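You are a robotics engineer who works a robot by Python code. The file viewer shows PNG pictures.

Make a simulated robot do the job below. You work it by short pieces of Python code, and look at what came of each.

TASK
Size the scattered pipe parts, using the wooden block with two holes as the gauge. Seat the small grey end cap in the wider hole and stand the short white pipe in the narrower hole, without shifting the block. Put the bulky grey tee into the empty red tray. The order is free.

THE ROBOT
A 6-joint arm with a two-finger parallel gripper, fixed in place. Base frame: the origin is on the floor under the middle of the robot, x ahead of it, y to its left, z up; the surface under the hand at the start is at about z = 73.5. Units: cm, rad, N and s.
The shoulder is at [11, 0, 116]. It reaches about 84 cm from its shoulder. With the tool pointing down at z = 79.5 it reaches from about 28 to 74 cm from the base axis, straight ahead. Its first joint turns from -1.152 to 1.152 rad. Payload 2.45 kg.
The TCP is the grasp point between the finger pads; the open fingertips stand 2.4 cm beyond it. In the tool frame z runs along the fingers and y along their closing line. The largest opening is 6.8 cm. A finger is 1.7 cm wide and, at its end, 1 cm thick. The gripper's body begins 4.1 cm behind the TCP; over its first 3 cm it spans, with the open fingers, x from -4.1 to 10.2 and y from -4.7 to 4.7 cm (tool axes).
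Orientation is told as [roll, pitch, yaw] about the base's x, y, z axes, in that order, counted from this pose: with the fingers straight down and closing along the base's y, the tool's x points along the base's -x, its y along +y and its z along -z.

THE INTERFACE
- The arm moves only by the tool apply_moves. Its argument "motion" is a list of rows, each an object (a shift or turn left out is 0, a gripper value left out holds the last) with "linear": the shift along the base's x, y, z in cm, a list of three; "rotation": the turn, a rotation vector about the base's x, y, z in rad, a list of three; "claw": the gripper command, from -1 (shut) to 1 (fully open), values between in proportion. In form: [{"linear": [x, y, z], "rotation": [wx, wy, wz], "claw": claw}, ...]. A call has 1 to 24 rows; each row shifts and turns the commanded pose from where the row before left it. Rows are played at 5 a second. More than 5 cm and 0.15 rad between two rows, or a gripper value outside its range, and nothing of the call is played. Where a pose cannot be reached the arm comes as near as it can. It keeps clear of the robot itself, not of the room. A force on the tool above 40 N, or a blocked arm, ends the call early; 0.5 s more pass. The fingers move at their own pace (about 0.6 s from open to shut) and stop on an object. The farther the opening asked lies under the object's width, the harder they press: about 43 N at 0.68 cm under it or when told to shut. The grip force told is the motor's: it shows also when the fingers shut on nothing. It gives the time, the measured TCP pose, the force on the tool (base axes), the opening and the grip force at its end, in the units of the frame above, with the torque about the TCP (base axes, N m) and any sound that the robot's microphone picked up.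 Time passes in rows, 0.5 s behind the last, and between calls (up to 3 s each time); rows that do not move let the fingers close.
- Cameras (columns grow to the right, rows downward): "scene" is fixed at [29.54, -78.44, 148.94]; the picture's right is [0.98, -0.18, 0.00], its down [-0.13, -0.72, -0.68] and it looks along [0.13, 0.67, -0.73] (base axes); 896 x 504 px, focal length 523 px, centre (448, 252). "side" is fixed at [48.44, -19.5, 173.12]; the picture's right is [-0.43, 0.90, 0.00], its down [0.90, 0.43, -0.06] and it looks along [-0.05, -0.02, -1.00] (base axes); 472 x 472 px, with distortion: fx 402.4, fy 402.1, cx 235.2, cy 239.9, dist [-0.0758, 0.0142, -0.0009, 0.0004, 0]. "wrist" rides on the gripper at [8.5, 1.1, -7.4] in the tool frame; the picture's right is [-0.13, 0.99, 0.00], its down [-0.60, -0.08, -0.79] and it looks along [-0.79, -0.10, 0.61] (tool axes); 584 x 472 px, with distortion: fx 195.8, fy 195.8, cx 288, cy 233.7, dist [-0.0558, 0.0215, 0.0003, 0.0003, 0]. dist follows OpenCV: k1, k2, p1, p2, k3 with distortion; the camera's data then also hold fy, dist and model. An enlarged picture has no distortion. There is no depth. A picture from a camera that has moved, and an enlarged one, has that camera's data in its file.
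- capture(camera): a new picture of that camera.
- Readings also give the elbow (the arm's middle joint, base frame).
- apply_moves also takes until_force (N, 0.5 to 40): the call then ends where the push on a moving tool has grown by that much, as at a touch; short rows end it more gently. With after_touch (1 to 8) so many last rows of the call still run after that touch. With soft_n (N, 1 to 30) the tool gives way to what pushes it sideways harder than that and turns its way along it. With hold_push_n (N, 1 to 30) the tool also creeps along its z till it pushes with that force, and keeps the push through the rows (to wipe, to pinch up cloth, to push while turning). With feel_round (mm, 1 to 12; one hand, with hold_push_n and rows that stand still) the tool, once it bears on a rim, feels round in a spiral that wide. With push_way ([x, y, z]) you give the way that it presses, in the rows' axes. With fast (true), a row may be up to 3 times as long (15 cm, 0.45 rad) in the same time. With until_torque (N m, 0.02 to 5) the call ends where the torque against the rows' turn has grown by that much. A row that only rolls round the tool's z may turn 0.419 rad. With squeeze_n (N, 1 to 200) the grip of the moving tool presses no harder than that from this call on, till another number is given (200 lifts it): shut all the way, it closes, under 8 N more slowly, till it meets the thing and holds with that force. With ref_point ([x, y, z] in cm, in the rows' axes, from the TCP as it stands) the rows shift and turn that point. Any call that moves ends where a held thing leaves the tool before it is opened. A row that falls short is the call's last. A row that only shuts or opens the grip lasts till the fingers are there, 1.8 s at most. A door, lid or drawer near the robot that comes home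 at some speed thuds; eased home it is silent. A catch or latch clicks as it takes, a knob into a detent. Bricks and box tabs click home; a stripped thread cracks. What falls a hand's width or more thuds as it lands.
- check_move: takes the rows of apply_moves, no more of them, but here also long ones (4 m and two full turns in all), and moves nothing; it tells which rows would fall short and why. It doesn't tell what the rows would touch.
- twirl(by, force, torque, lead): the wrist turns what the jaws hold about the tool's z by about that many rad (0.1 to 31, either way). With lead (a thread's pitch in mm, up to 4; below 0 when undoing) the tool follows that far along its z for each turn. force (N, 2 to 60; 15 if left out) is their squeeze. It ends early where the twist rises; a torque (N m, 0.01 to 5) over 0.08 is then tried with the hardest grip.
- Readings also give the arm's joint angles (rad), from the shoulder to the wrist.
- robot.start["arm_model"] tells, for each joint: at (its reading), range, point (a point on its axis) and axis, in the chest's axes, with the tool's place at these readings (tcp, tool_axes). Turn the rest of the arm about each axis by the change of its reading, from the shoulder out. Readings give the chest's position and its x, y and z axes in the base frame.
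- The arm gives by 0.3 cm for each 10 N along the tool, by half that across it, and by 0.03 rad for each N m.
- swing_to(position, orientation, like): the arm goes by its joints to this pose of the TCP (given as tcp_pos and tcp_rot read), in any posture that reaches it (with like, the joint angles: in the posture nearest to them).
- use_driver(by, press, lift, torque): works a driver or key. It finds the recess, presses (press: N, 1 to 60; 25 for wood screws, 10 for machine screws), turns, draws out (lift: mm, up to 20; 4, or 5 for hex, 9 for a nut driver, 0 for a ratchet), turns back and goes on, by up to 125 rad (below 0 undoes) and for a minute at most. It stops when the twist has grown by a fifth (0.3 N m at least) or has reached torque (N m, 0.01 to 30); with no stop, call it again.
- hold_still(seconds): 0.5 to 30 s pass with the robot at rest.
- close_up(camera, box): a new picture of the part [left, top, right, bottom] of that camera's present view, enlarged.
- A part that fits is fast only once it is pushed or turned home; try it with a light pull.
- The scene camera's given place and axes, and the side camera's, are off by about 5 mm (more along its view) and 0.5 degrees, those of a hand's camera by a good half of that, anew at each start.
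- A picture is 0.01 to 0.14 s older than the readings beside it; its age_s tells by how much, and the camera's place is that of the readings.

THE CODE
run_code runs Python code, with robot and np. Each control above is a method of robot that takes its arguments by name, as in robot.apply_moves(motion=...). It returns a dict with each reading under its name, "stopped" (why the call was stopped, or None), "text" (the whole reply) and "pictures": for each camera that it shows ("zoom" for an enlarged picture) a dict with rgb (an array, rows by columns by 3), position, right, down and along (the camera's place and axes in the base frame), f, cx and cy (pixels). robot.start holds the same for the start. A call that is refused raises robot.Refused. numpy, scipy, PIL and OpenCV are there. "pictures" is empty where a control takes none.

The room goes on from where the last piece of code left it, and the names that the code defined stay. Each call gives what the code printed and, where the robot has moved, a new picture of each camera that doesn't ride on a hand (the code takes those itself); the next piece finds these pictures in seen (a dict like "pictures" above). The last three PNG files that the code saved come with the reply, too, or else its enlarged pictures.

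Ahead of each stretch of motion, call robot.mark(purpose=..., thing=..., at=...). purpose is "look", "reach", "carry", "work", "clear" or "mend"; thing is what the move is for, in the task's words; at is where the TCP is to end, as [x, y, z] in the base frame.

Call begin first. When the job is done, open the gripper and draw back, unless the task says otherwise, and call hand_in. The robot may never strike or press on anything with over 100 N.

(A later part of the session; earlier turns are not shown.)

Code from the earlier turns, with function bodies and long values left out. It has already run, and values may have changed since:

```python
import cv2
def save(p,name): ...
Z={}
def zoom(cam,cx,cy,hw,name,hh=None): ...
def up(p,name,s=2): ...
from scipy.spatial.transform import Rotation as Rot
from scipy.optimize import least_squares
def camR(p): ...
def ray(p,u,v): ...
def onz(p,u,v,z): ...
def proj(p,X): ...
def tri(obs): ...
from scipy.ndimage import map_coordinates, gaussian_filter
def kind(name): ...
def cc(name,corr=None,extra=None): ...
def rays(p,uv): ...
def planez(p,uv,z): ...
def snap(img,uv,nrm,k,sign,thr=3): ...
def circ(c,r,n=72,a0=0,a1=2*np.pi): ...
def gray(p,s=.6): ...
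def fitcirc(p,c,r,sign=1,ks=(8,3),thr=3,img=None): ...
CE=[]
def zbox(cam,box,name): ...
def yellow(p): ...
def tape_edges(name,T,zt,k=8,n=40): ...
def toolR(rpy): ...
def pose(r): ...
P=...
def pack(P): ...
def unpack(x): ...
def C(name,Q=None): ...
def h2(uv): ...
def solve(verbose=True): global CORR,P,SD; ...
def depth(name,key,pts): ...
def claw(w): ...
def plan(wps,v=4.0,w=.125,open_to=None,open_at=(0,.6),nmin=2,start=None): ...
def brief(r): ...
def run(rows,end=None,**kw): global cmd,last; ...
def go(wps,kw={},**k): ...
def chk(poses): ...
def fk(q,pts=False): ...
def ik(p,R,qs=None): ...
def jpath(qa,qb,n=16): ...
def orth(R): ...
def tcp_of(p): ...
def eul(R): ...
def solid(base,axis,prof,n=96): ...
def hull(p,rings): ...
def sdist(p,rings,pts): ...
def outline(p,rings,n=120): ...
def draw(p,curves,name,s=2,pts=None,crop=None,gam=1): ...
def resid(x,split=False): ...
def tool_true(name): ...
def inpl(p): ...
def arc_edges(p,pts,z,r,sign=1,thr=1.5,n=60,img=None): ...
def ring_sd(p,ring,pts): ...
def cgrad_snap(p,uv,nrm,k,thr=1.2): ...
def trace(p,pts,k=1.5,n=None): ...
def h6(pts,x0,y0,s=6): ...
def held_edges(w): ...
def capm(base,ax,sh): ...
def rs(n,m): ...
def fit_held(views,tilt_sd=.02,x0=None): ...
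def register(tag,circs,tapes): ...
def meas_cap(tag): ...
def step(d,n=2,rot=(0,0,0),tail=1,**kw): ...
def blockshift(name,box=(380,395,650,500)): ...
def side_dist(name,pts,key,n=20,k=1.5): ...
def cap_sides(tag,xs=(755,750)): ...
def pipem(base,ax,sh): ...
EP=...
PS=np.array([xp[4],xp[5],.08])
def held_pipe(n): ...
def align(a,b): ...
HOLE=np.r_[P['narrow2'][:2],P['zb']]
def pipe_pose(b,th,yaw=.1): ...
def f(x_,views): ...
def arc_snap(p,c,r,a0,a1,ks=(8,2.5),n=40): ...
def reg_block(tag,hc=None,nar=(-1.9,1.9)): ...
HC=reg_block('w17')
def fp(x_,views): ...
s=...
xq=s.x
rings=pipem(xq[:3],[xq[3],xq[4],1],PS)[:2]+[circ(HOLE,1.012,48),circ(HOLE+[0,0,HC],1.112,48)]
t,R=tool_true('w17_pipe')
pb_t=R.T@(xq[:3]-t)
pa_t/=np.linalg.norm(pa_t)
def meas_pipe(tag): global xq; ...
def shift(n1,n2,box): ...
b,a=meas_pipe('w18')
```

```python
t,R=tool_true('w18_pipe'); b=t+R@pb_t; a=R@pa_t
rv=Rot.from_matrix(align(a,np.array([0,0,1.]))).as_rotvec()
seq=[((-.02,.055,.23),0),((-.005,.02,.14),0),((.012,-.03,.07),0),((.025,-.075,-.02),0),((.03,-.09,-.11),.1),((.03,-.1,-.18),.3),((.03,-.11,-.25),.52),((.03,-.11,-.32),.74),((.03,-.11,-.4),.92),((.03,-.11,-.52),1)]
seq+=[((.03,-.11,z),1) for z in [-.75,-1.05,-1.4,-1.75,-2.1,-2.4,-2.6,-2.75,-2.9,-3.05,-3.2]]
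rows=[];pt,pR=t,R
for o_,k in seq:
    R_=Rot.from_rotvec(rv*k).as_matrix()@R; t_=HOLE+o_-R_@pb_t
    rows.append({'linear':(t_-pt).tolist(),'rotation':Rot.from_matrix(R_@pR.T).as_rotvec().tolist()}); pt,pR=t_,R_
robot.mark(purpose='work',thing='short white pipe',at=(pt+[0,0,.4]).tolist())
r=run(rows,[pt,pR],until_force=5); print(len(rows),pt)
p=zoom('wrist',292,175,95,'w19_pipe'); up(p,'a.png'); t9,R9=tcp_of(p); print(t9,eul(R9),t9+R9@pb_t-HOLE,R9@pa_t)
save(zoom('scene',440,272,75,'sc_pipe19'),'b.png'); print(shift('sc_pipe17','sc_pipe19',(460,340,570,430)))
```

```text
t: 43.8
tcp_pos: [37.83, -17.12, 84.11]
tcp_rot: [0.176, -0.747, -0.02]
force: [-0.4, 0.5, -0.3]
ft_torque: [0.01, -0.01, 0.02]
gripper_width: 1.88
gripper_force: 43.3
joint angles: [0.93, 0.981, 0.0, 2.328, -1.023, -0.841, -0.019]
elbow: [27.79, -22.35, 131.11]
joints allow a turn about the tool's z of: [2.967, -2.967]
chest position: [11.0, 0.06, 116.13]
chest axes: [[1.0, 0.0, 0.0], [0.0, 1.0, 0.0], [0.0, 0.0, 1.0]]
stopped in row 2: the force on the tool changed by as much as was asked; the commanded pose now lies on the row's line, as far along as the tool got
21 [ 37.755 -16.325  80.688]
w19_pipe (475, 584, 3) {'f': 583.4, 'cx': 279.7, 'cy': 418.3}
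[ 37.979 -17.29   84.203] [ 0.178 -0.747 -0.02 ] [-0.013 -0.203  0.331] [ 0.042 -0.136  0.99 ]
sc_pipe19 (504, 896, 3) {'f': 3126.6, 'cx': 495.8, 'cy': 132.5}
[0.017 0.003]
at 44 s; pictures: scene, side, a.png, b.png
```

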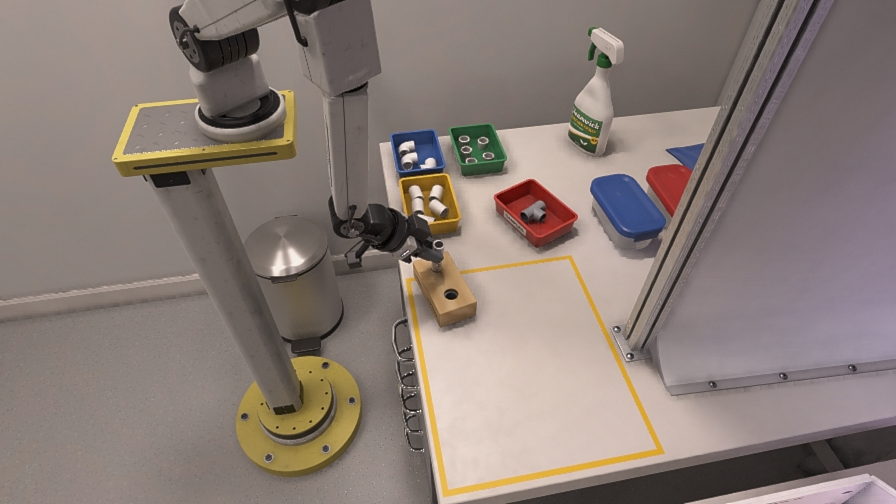

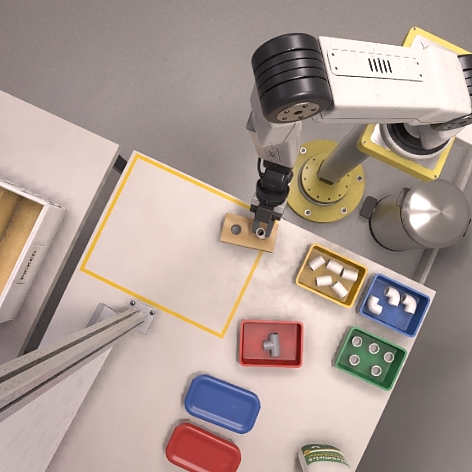

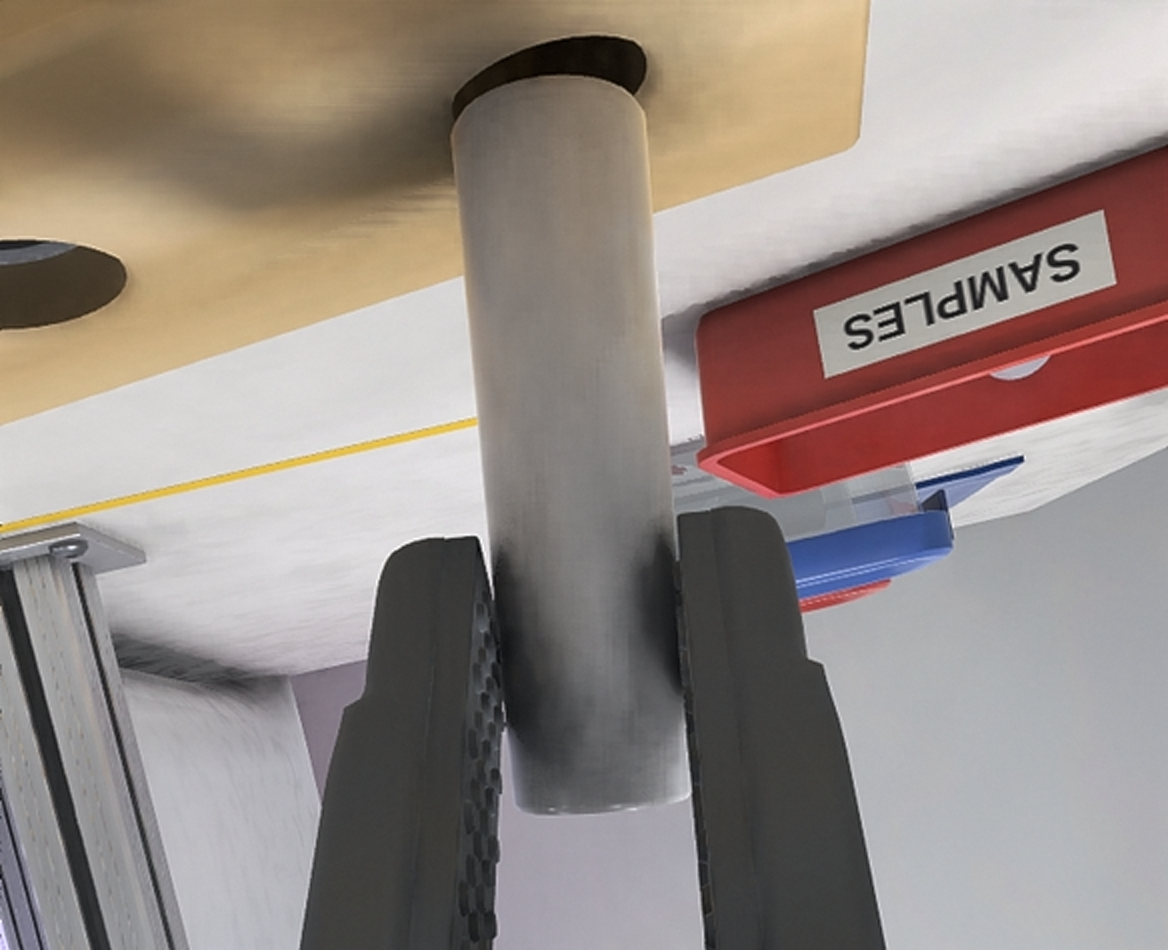

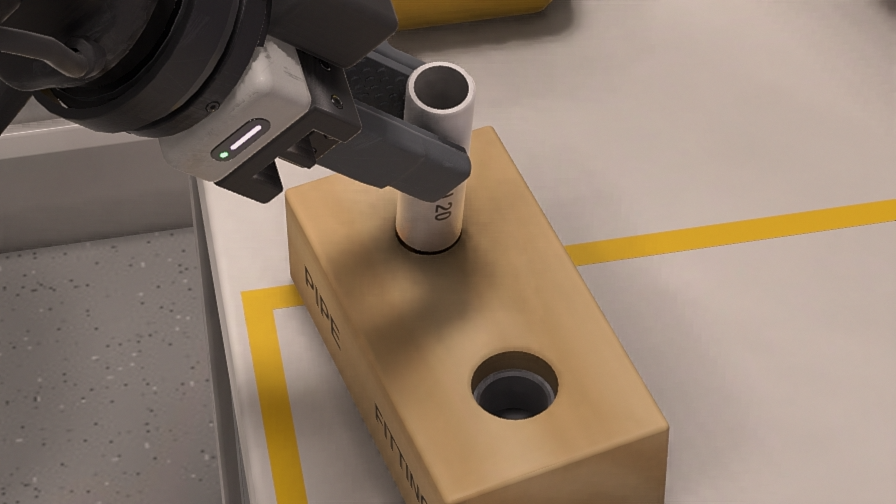

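```python
b,a=meas_pipe('w19')
```

```text
w19_pipe (475, 584, 3) {'f': 583.4, 'cx': 279.7, 'cy': 418.3}
sc_pipe19 (504, 896, 3) {'f': 3126.6, 'cx': 495.8, 'cy': 132.5}
sd_pipe19 (472, 472, 3) {'f': 2427.1, 'cx': 97.7, 'cy': 295.8}
w19_holes (475, 584, 3) {'f': 760.7, 'cx': 486.0, 'cy': 672.6}
reg [-0.011  0.162 -0.076 -0.002 -0.002 -0.001  0.121] 3.85 [40, 40, 6, 10, 40]
wrist [-0.008 -0.067  0.281] [ 0.039 -0.135  0.99 ] tcp [ 37.968 -17.142  84.152] [ 0.175 -0.749 -0.02 ]
fixed cams [-0.002 -0.063  0.271] [-0.085 -0.011 -0.072  0.084]
at 44 s; pictures: a.png, b.png, c.png
```

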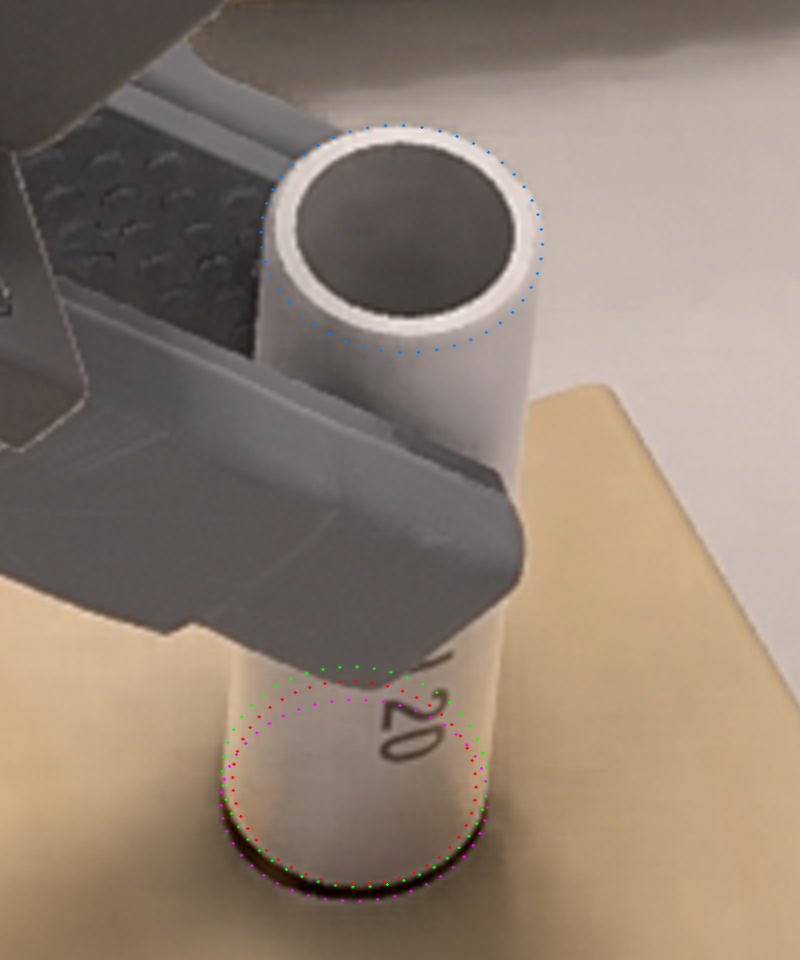

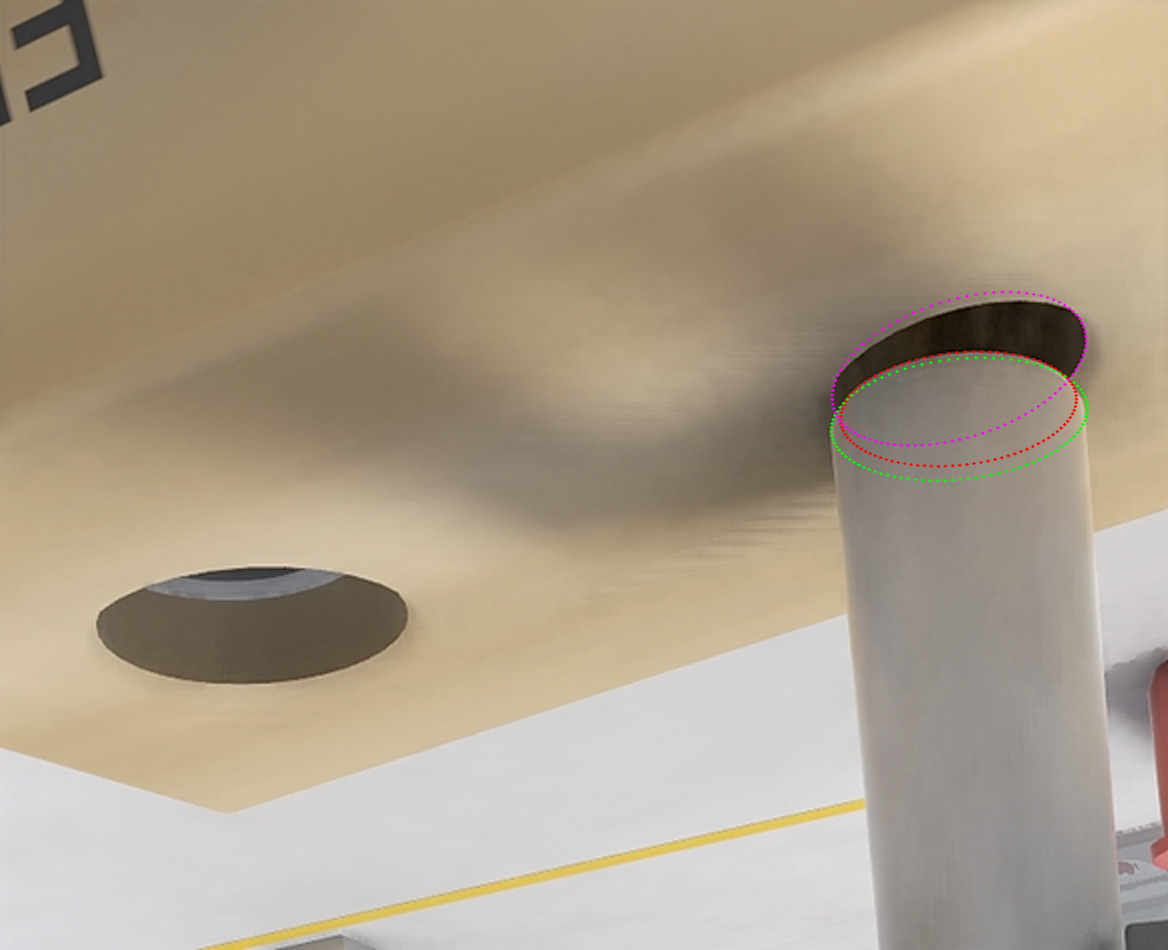

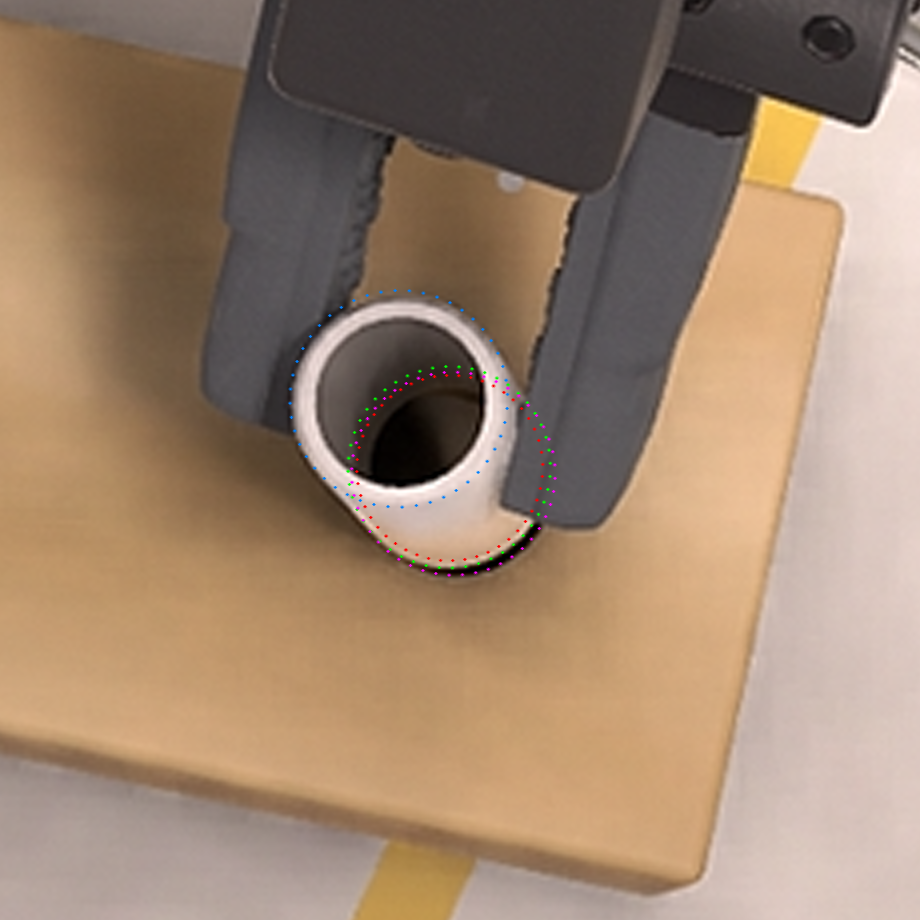

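```python
t,R=tool_true('w19_pipe'); b=t+R@pb_t; a=R@pa_t
rv=Rot.from_matrix(align(a,np.array([0,0,1.]))).as_rotvec()
seq=[((-.04,.13,.31),0),((-.04,.14,.23),0),((-.035,.12,.15),0),((-.012,.04,.12),0),((.012,-.04,.08),0),((.033,-.11,.01),0),((.04,-.14,-.09),.08),((.04,-.15,-.17),.28),((.04,-.15,-.24),.5),((.04,-.15,-.31),.72),((.04,-.15,-.39),.9),((.04,-.15,-.52),1)]
seq+=[((.04,-.15,z),1) for z in [-.75,-1.05,-1.4,-1.75,-2.05,-2.3]]
rows=[];pt,pR=t,R
for o_,k in seq:
    R_=Rot.from_rotvec(rv*k).as_matrix()@R; t_=HOLE+o_-R_@pb_t
    rows.append({'linear':(t_-pt).tolist(),'rotation':Rot.from_matrix(R_@pR.T).as_rotvec().tolist()}); pt,pR=t_,R_
robot.mark(purpose='work',thing='short white pipe',at=(pt-[0,0,.5]).tolist())
r=run(rows,[pt,pR],until_force=9); print(len(rows),pt)
if not r['stopped']:
    r=step([0,0,-.9],n=6,tail=0,until_force=5)
p=zoom('wrist',292,175,95,'w20_pipe'); up(p,'a.png'); t9,R9=tcp_of(p); print(t9,eul(R9),t9+R9@pb_t-HOLE,R9@pa_t)
save(zoom('scene',440,272,75,'sc_pipe20'),'b.png'); print(shift('sc_pipe17','sc_pipe20',(460,340,570,430)))
```

```text
t: 45.8
tcp_pos: [37.88, -17.1, 83.99]
tcp_rot: [0.187, -0.75, -0.023]
force: [-1.1, 0.7, 4.0]
ft_torque: [0.1, 0.01, 0.02]
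gripper_width: 1.88
gripper_force: 42.8
joint angles: [0.93, 0.986, 0.0, 2.323, -1.033, -0.846, -0.012]
elbow: [27.92, -22.35, 131.15]
joints allow a turn about the tool's z of: [2.967, -2.967]
chest position: [10.99, 0.06, 116.13]
chest axes: [[1.0, 0.0, 0.0001], [0.0, 1.0, 0.0], [-0.0001, 0.0, 1.0]]
stopped in row 7: the force on the tool changed by as much as was asked; the commanded pose now lies on the row's line, as far along as the tool got
18 [ 37.766 -16.366  81.588]
w20_pipe (475, 584, 3) {'f': 583.4, 'cx': 279.7, 'cy': 418.3}
[ 37.938 -16.99   84.031] [ 0.189 -0.752 -0.02 ] [-0.03   0.162  0.174] [ 0.038 -0.144  0.989]
sc_pipe20 (504, 896, 3) {'f': 3126.6, 'cx': 495.8, 'cy': 132.5}
[ 0.554 -0.065]
at 46 s; pictures: scene, side, a.png, b.png
```

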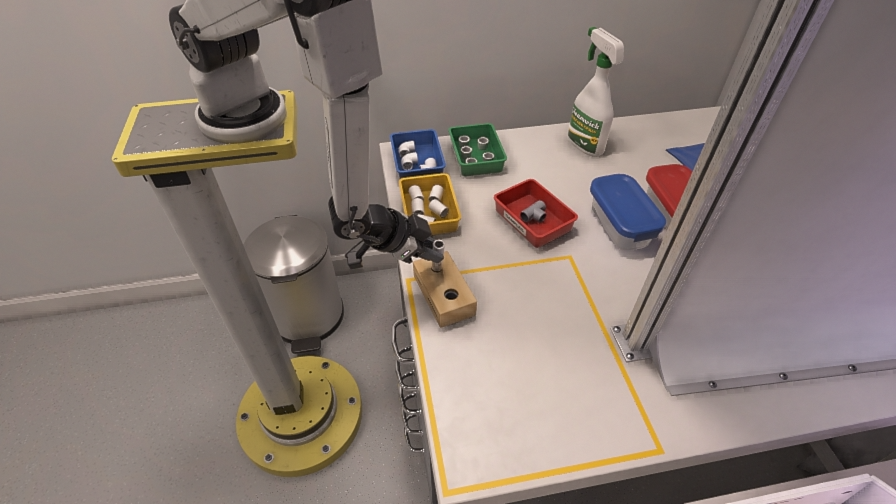

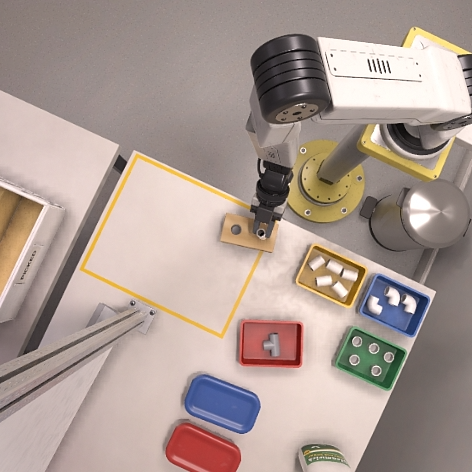

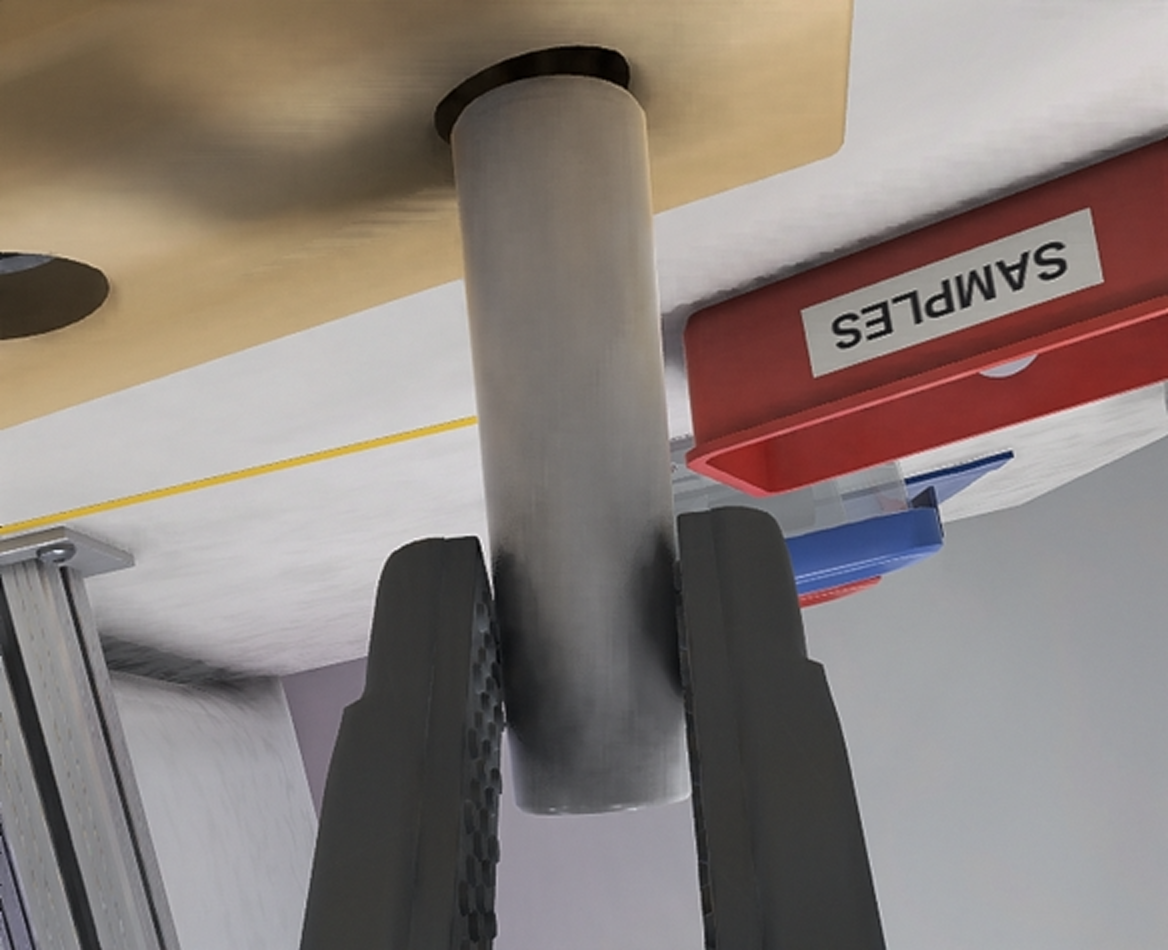

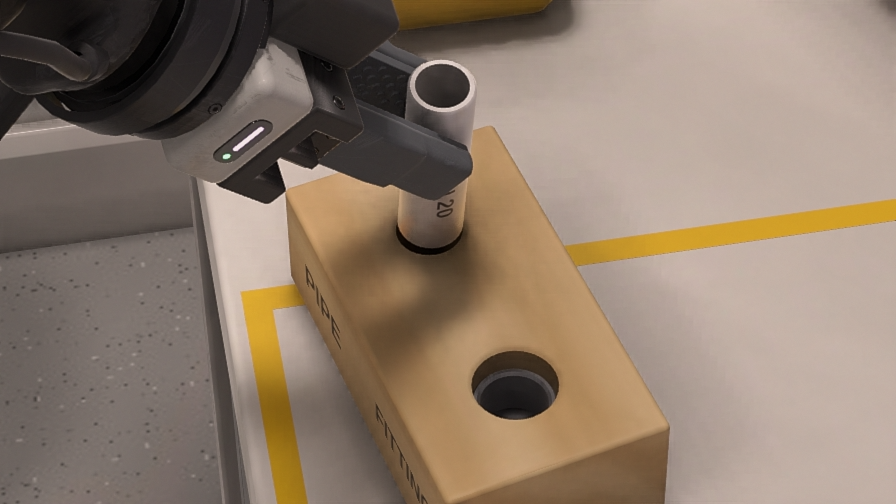

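```python
b,a=meas_pipe('w20'); print(shift('sc_pipe17','sc_pipe20',(280,180,330,330)),shift('sc_pipe17','sc_pipe20',(440,400,680,503)))
```

```text
w20_pipe (475, 584, 3) {'f': 583.4, 'cx': 279.7, 'cy': 418.3}
sc_pipe20 (504, 896, 3) {'f': 3126.6, 'cx': 495.8, 'cy': 132.5}
sd_pipe20 (472, 472, 3) {'f': 2427.1, 'cx': 97.7, 'cy': 295.8}
w20_holes (475, 584, 3) {'f': 760.7, 'cx': 486.0, 'cy': 672.6}
reg [ 0.073  0.021 -0.008 -0.002 -0.003 -0.003  0.121] 3.49 [40, 40, 10, 10, 40]
wrist [0.063 0.13  0.195] [ 0.035 -0.142  0.989] tcp [ 38.011 -17.003  84.05 ] [ 0.186 -0.754 -0.022]
fixed cams [0.059 0.086 0.177] [-0.103 -0.014 -0.088  0.102]
[0.899 0.379] [ 0.468 -0.048]
at 46 s; pictures: a.png, b.png, c.png
```

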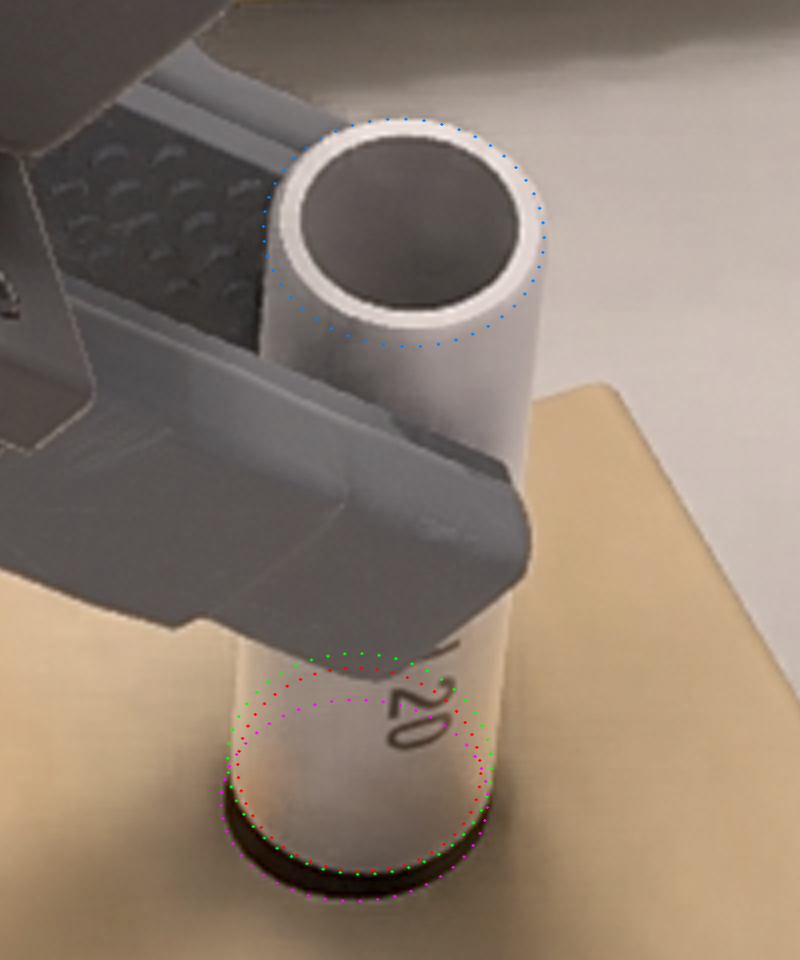

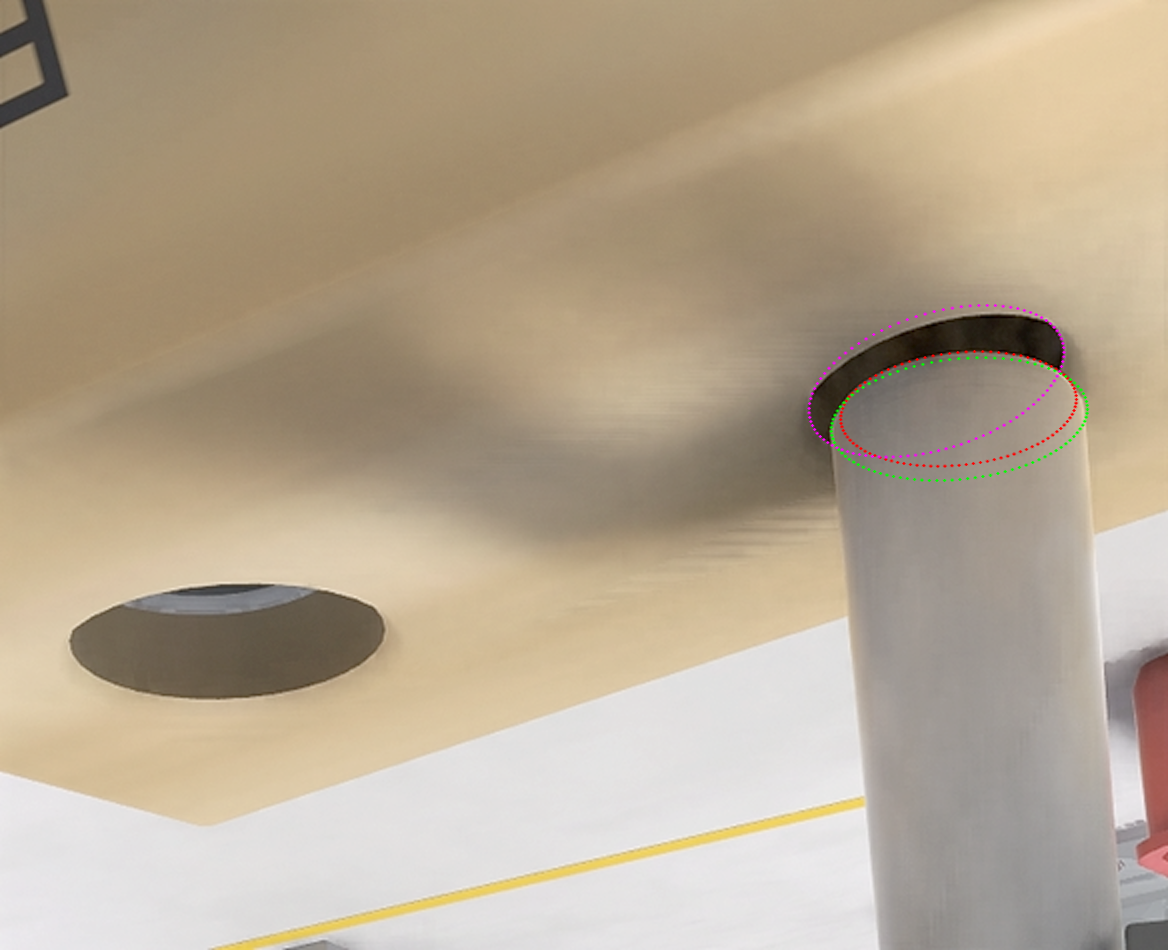

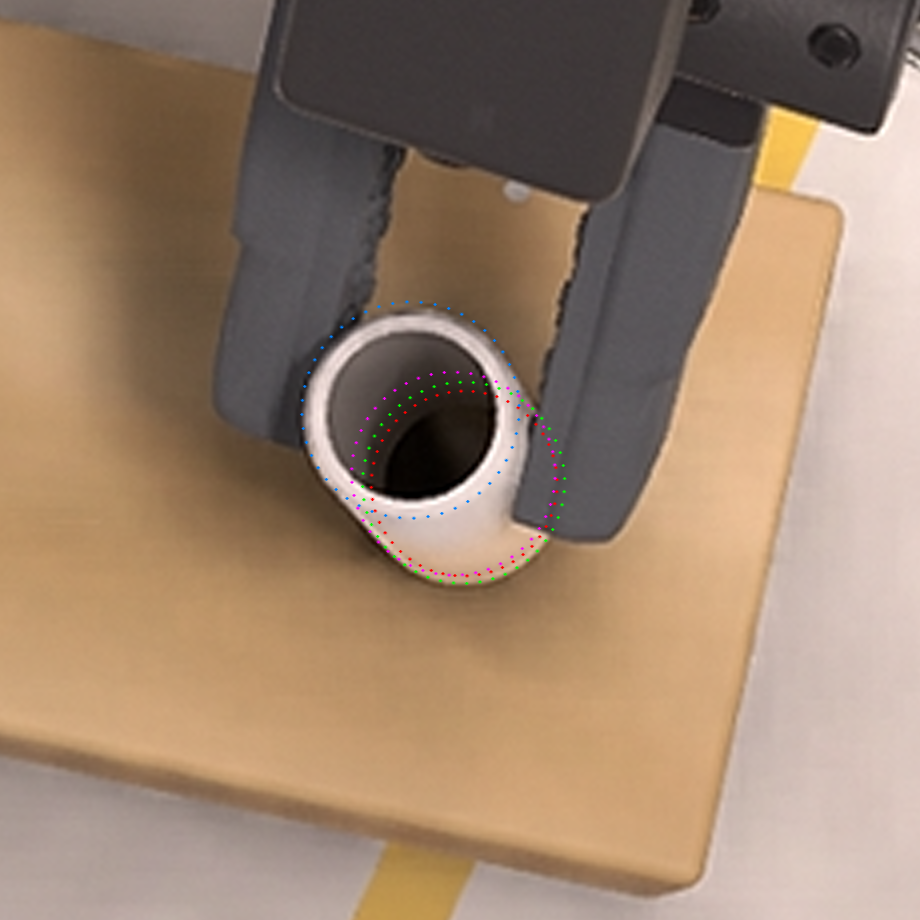

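```python
rows=[{'linear':[-.025,-.04,.04]},{'linear':[-.02,-.05,0]},{'linear':[-.005,-.05,0]},{'linear':[.005,-.05,0]},{},{}]
r=run(rows,None,hold_push_n=2,push_way=[0,0,-1])
def look_pipe(tag):
    zoom('wrist',292,175,95,tag+'_pipe'); sn='sc_pipe'+tag[1:]; dn='sd_pipe'+tag[1:]; zoom('scene',440,272,75,sn); zoom('side',258,230,39,dn); zoom('wrist',240,125,72,tag+'_holes')
    d1=shift('sc_pipe17',sn,(398,40,472,100)); d2=shift('sd_pipe17',dn,(230,222,292,280))
    top=HOLE+[-.105,.275,.70]+np.array([.04,-.136,1])/1.01*7
    s=least_squares(lambda d:np.r_[(proj(C(sn),top+d)-proj(C(sn),top))[0]-d1,(proj(C(dn),top+d)-proj(C(dn),top))[0]-d2],[0,0,0])
    t,R=tcp_of(Z[tag+'_pipe']); a=R@pa_t
    print('top',top+s.x-HOLE,'axis',a,'bottom',top+s.x-7*a-HOLE,s.fun,'block px',shift('sc_pipe17',sn,(440,400,680,503)),shift('sd_pipe17',dn,(280,320,345,385)))
    draw(C(sn),[],'a.png',s=4,crop=(320,30,540,290),gam=.7); draw(C(tag+'_holes'),[],'b.png',gam=.7); draw(C(dn),[],'c.png',s=4,crop=(150,150,380,380))
    return top+s.x-7*a,a
b,a=look_pipe('w21')
```

```text
t: 47.3
tcp_pos: [37.94, -17.27, 83.84]
tcp_rot: [0.18, -0.751, -0.024]
force: [0.6, -0.1, -0.5]
mean force: [-0.16, 0.97, 0.14]
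ft_torque: [0.06, -0.04, 0.02]
gripper_width: 1.88
gripper_force: 42.6
joint angles: [0.932, 0.993, 0.0, 2.318, -1.023, -0.845, -0.019]
elbow: [27.72, -22.49, 130.76]
joints allow a turn about the tool's z of: [2.967, -2.967]
chest position: [11.0, 0.06, 116.13]
chest axes: [[1.0, 0.0, 0.0], [0.0, 1.0, 0.0], [0.0, 0.0, 1.0]]
w21_pipe (475, 584, 3) {'f': 583.4, 'cx': 279.7, 'cy': 418.3}
sc_pipe21 (504, 896, 3) {'f': 3126.6, 'cx': 495.8, 'cy': 132.5}
sd_pipe21 (472, 472, 3) {'f': 2427.1, 'cx': 97.7, 'cy': 295.8}
w21_holes (475, 584, 3) {'f': 760.7, 'cx': 486.0, 'cy': 672.6}
top [ 0.342 -1.144  6.978] axis [ 0.039 -0.137  0.99 ] bottom [ 0.069 -0.181  0.05 ] [-0.092 -0.012 -0.078  0.091] block px [-254.514 -210.701] [-5.931 -0.18 ]
at 47 s; pictures: scene, side, a.png, b.png, c.png
```

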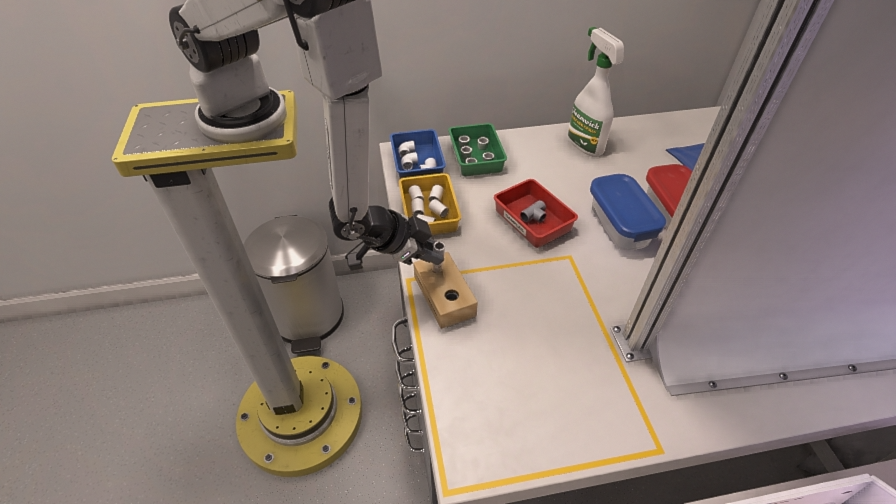

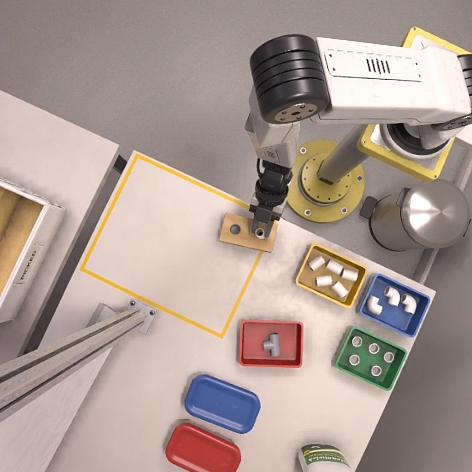

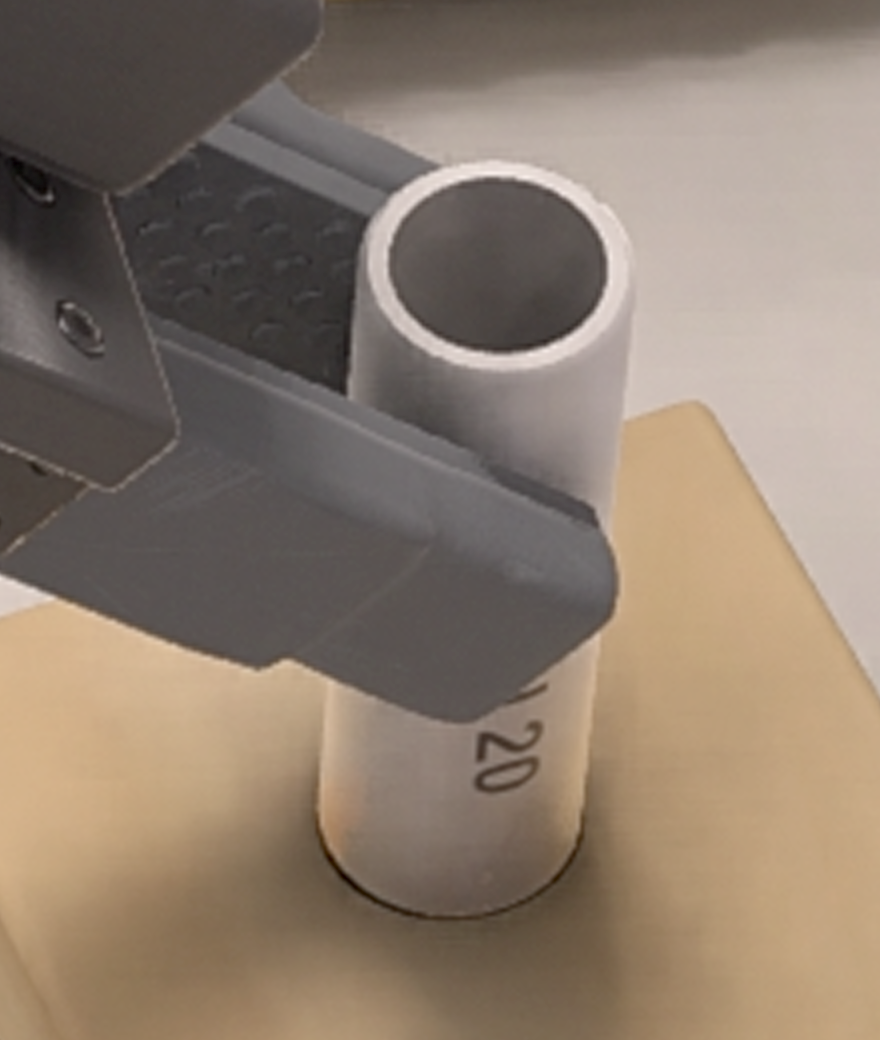

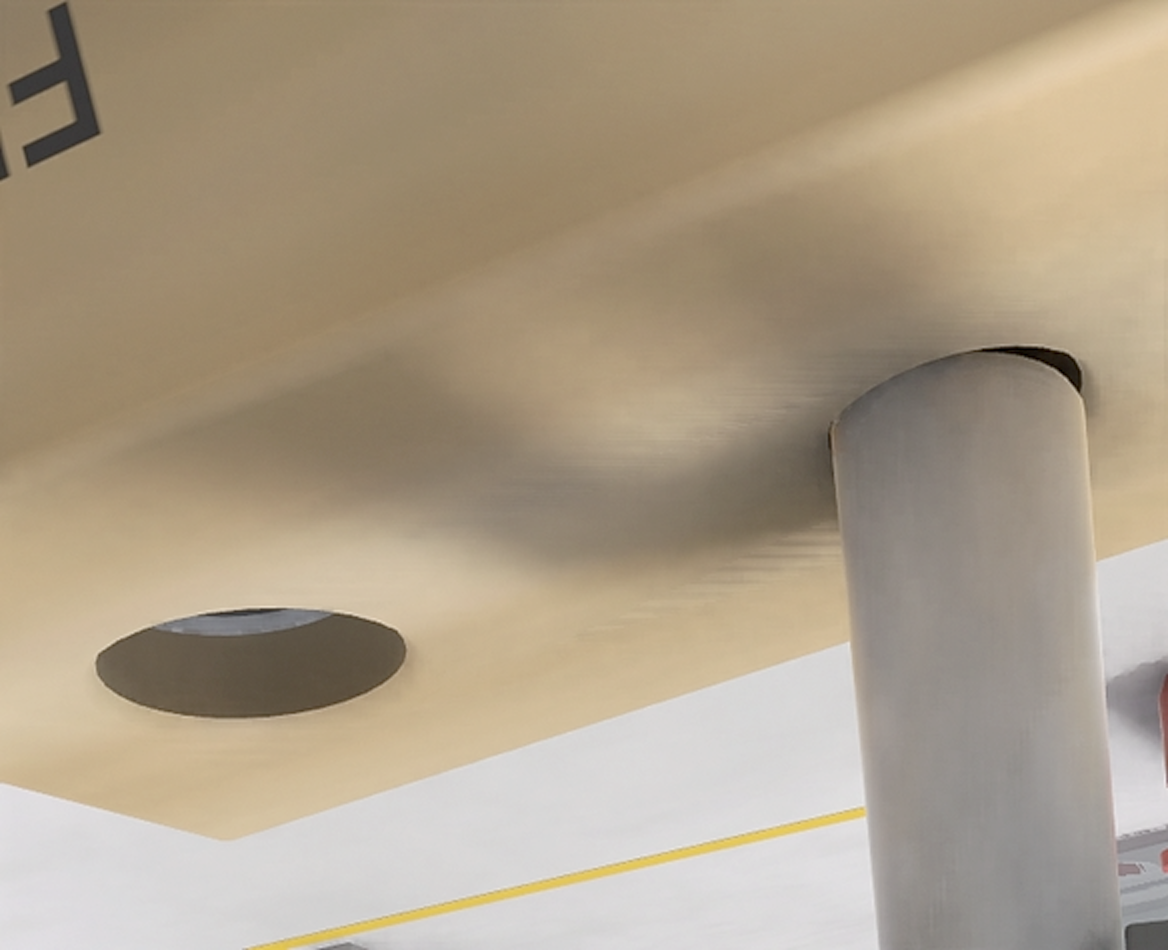

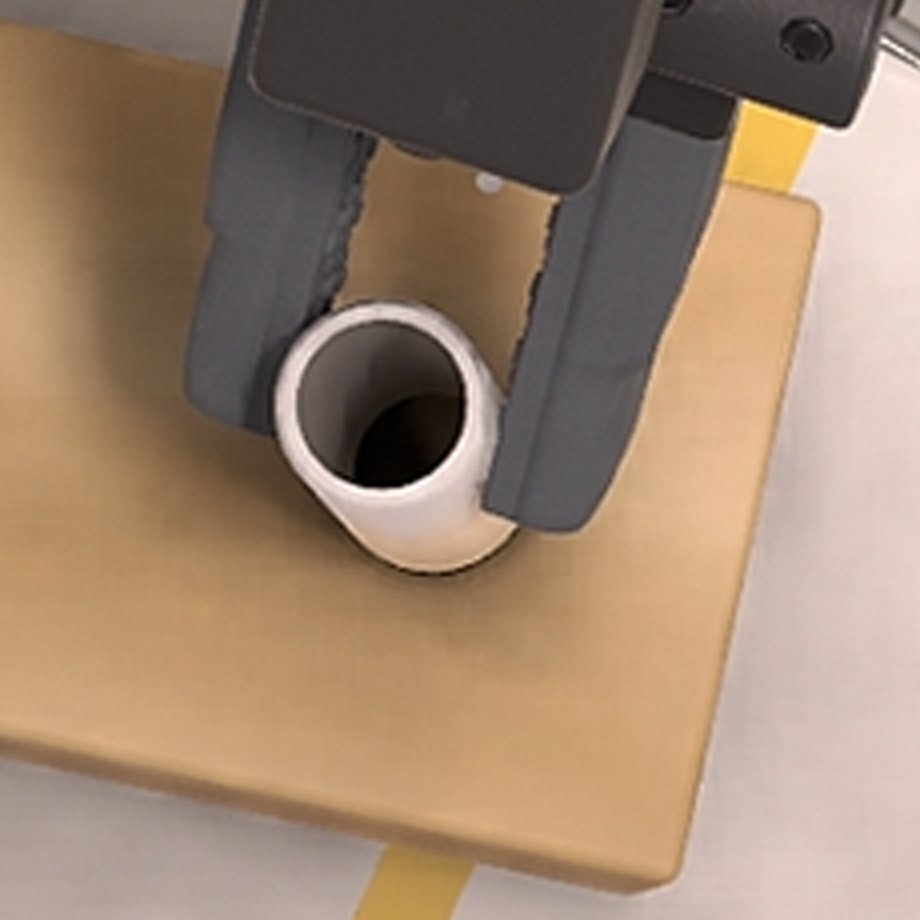

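```python
t,R=tcp_of(Z['w21_pipe']); a0=np.array([.04,-.135,.99]); t=b-R@pb_t
rv=Rot.from_matrix(align(a0/np.linalg.norm(a0),np.array([0,0,1.]))).as_rotvec()
seq=[(0,-.1,.04),(0,-.18,.24),(.01,-.26,.47),(.02,-.34,.7),(.03,-.44,.9),(.04,-.6,1)]+[(.04,z,1) for z in [-.85,-1.15,-1.5,-1.85,-2.15,-2.4]]
rows=[];pt,pR=t,R
for dy,dz,k in seq:
    R_=Rot.from_rotvec(rv*k).as_matrix()@R; t_=b+[0,dy,dz]-R_@pb_t
    rows.append({'linear':(t_-pt).tolist(),'rotation':Rot.from_matrix(R_@pR.T).as_rotvec().tolist()}); pt,pR=t_,R_
robot.mark(purpose='work',thing='short white pipe',at=(pt-[0,0,.45]).tolist())
r=run(rows,[pt,pR],until_force=9); print(len(rows),pt)
if not r['stopped']:
    r=step([0,0,-.9],n=6,tail=0,until_force=5)
def look2(tag):
    zoom('wrist',292,175,95,tag+'_pipe'); sn='sc_pipe'+tag[1:]; dn='sd_pipe'+tag[1:]; zoom('scene',440,272,75,sn); zoom('side',258,230,39,dn)
    up(Z[tag+'_pipe'],'a.png'); save(Z[sn],'b.png'); up(Z[dn],'c.png')
    t,R=tcp_of(Z[tag+'_pipe']); print(t,eul(R),'bottom',t+R@pb_t-HOLE,'axis',R@pa_t,'block',shift('sd_pipe17',dn,(280,320,345,385)))
look2('w22')
```

```text
t: 50.2
tcp_pos: [37.78, -16.45, 81.44]
tcp_rot: [-0.012, -0.781, 0.11]
force: [-0.5, -1.5, 0.0]
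ft_torque: [-0.07, 0.01, 0.0]
gripper_width: 1.88
gripper_force: 42.5
joint angles: [0.89, 1.098, 0.0, 2.327, -0.799, -0.958, -0.297]
elbow: [29.93, -22.95, 127.82]
joints allow a turn about the tool's z of: [3.316, -2.618]
chest position: [11.0, 0.06, 116.13]
chest axes: [[1.0, 0.0, 0.0], [0.0, 1.0, 0.0], [0.0, 0.0, 1.0]]
12 [ 37.789 -16.377  81.535]
t: 51.9
tcp_pos: [37.56, -16.49, 81.1]
tcp_rot: [-0.01, -0.781, 0.11]
force: [0.1, -0.2, -0.1]
ft_torque: [0.0, -0.01, 0.02]
gripper_width: 1.88
gripper_force: 42.7
joint angles: [0.894, 1.117, 0.0, 2.314, -0.799, -0.963, -0.304]
elbow: [29.63, -22.95, 127.52]
joints allow a turn about the tool's z of: [3.316, -2.618]
chest position: [11.0, 0.06, 116.13]
chest axes: [[1.0, 0.0, 0.0], [0.0, 1.0, 0.0], [0.0, 0.0, 1.0]]
stopped in row 6: the force on the tool changed by as much as was asked; the commanded pose now lies on the row's line, as far along as the tool got
w22_pipe (475, 584, 3) {'f': 583.4, 'cx': 279.7, 'cy': 418.3}
sc_pipe22 (504, 896, 3) {'f': 3126.6, 'cx': 495.8, 'cy': 132.5}
sd_pipe22 (472, 472, 3) {'f': 2427.1, 'cx': 97.7, 'cy': 295.8}
[ 37.652 -16.441  80.945] [-0.007 -0.778  0.113] bottom [-0.103 -0.185 -2.949] axis [ 0.004 -0.005  1.   ] block [-3.523 -2.119]
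at 52 s; pictures: scene, side, a.png, b.png, c.png
```

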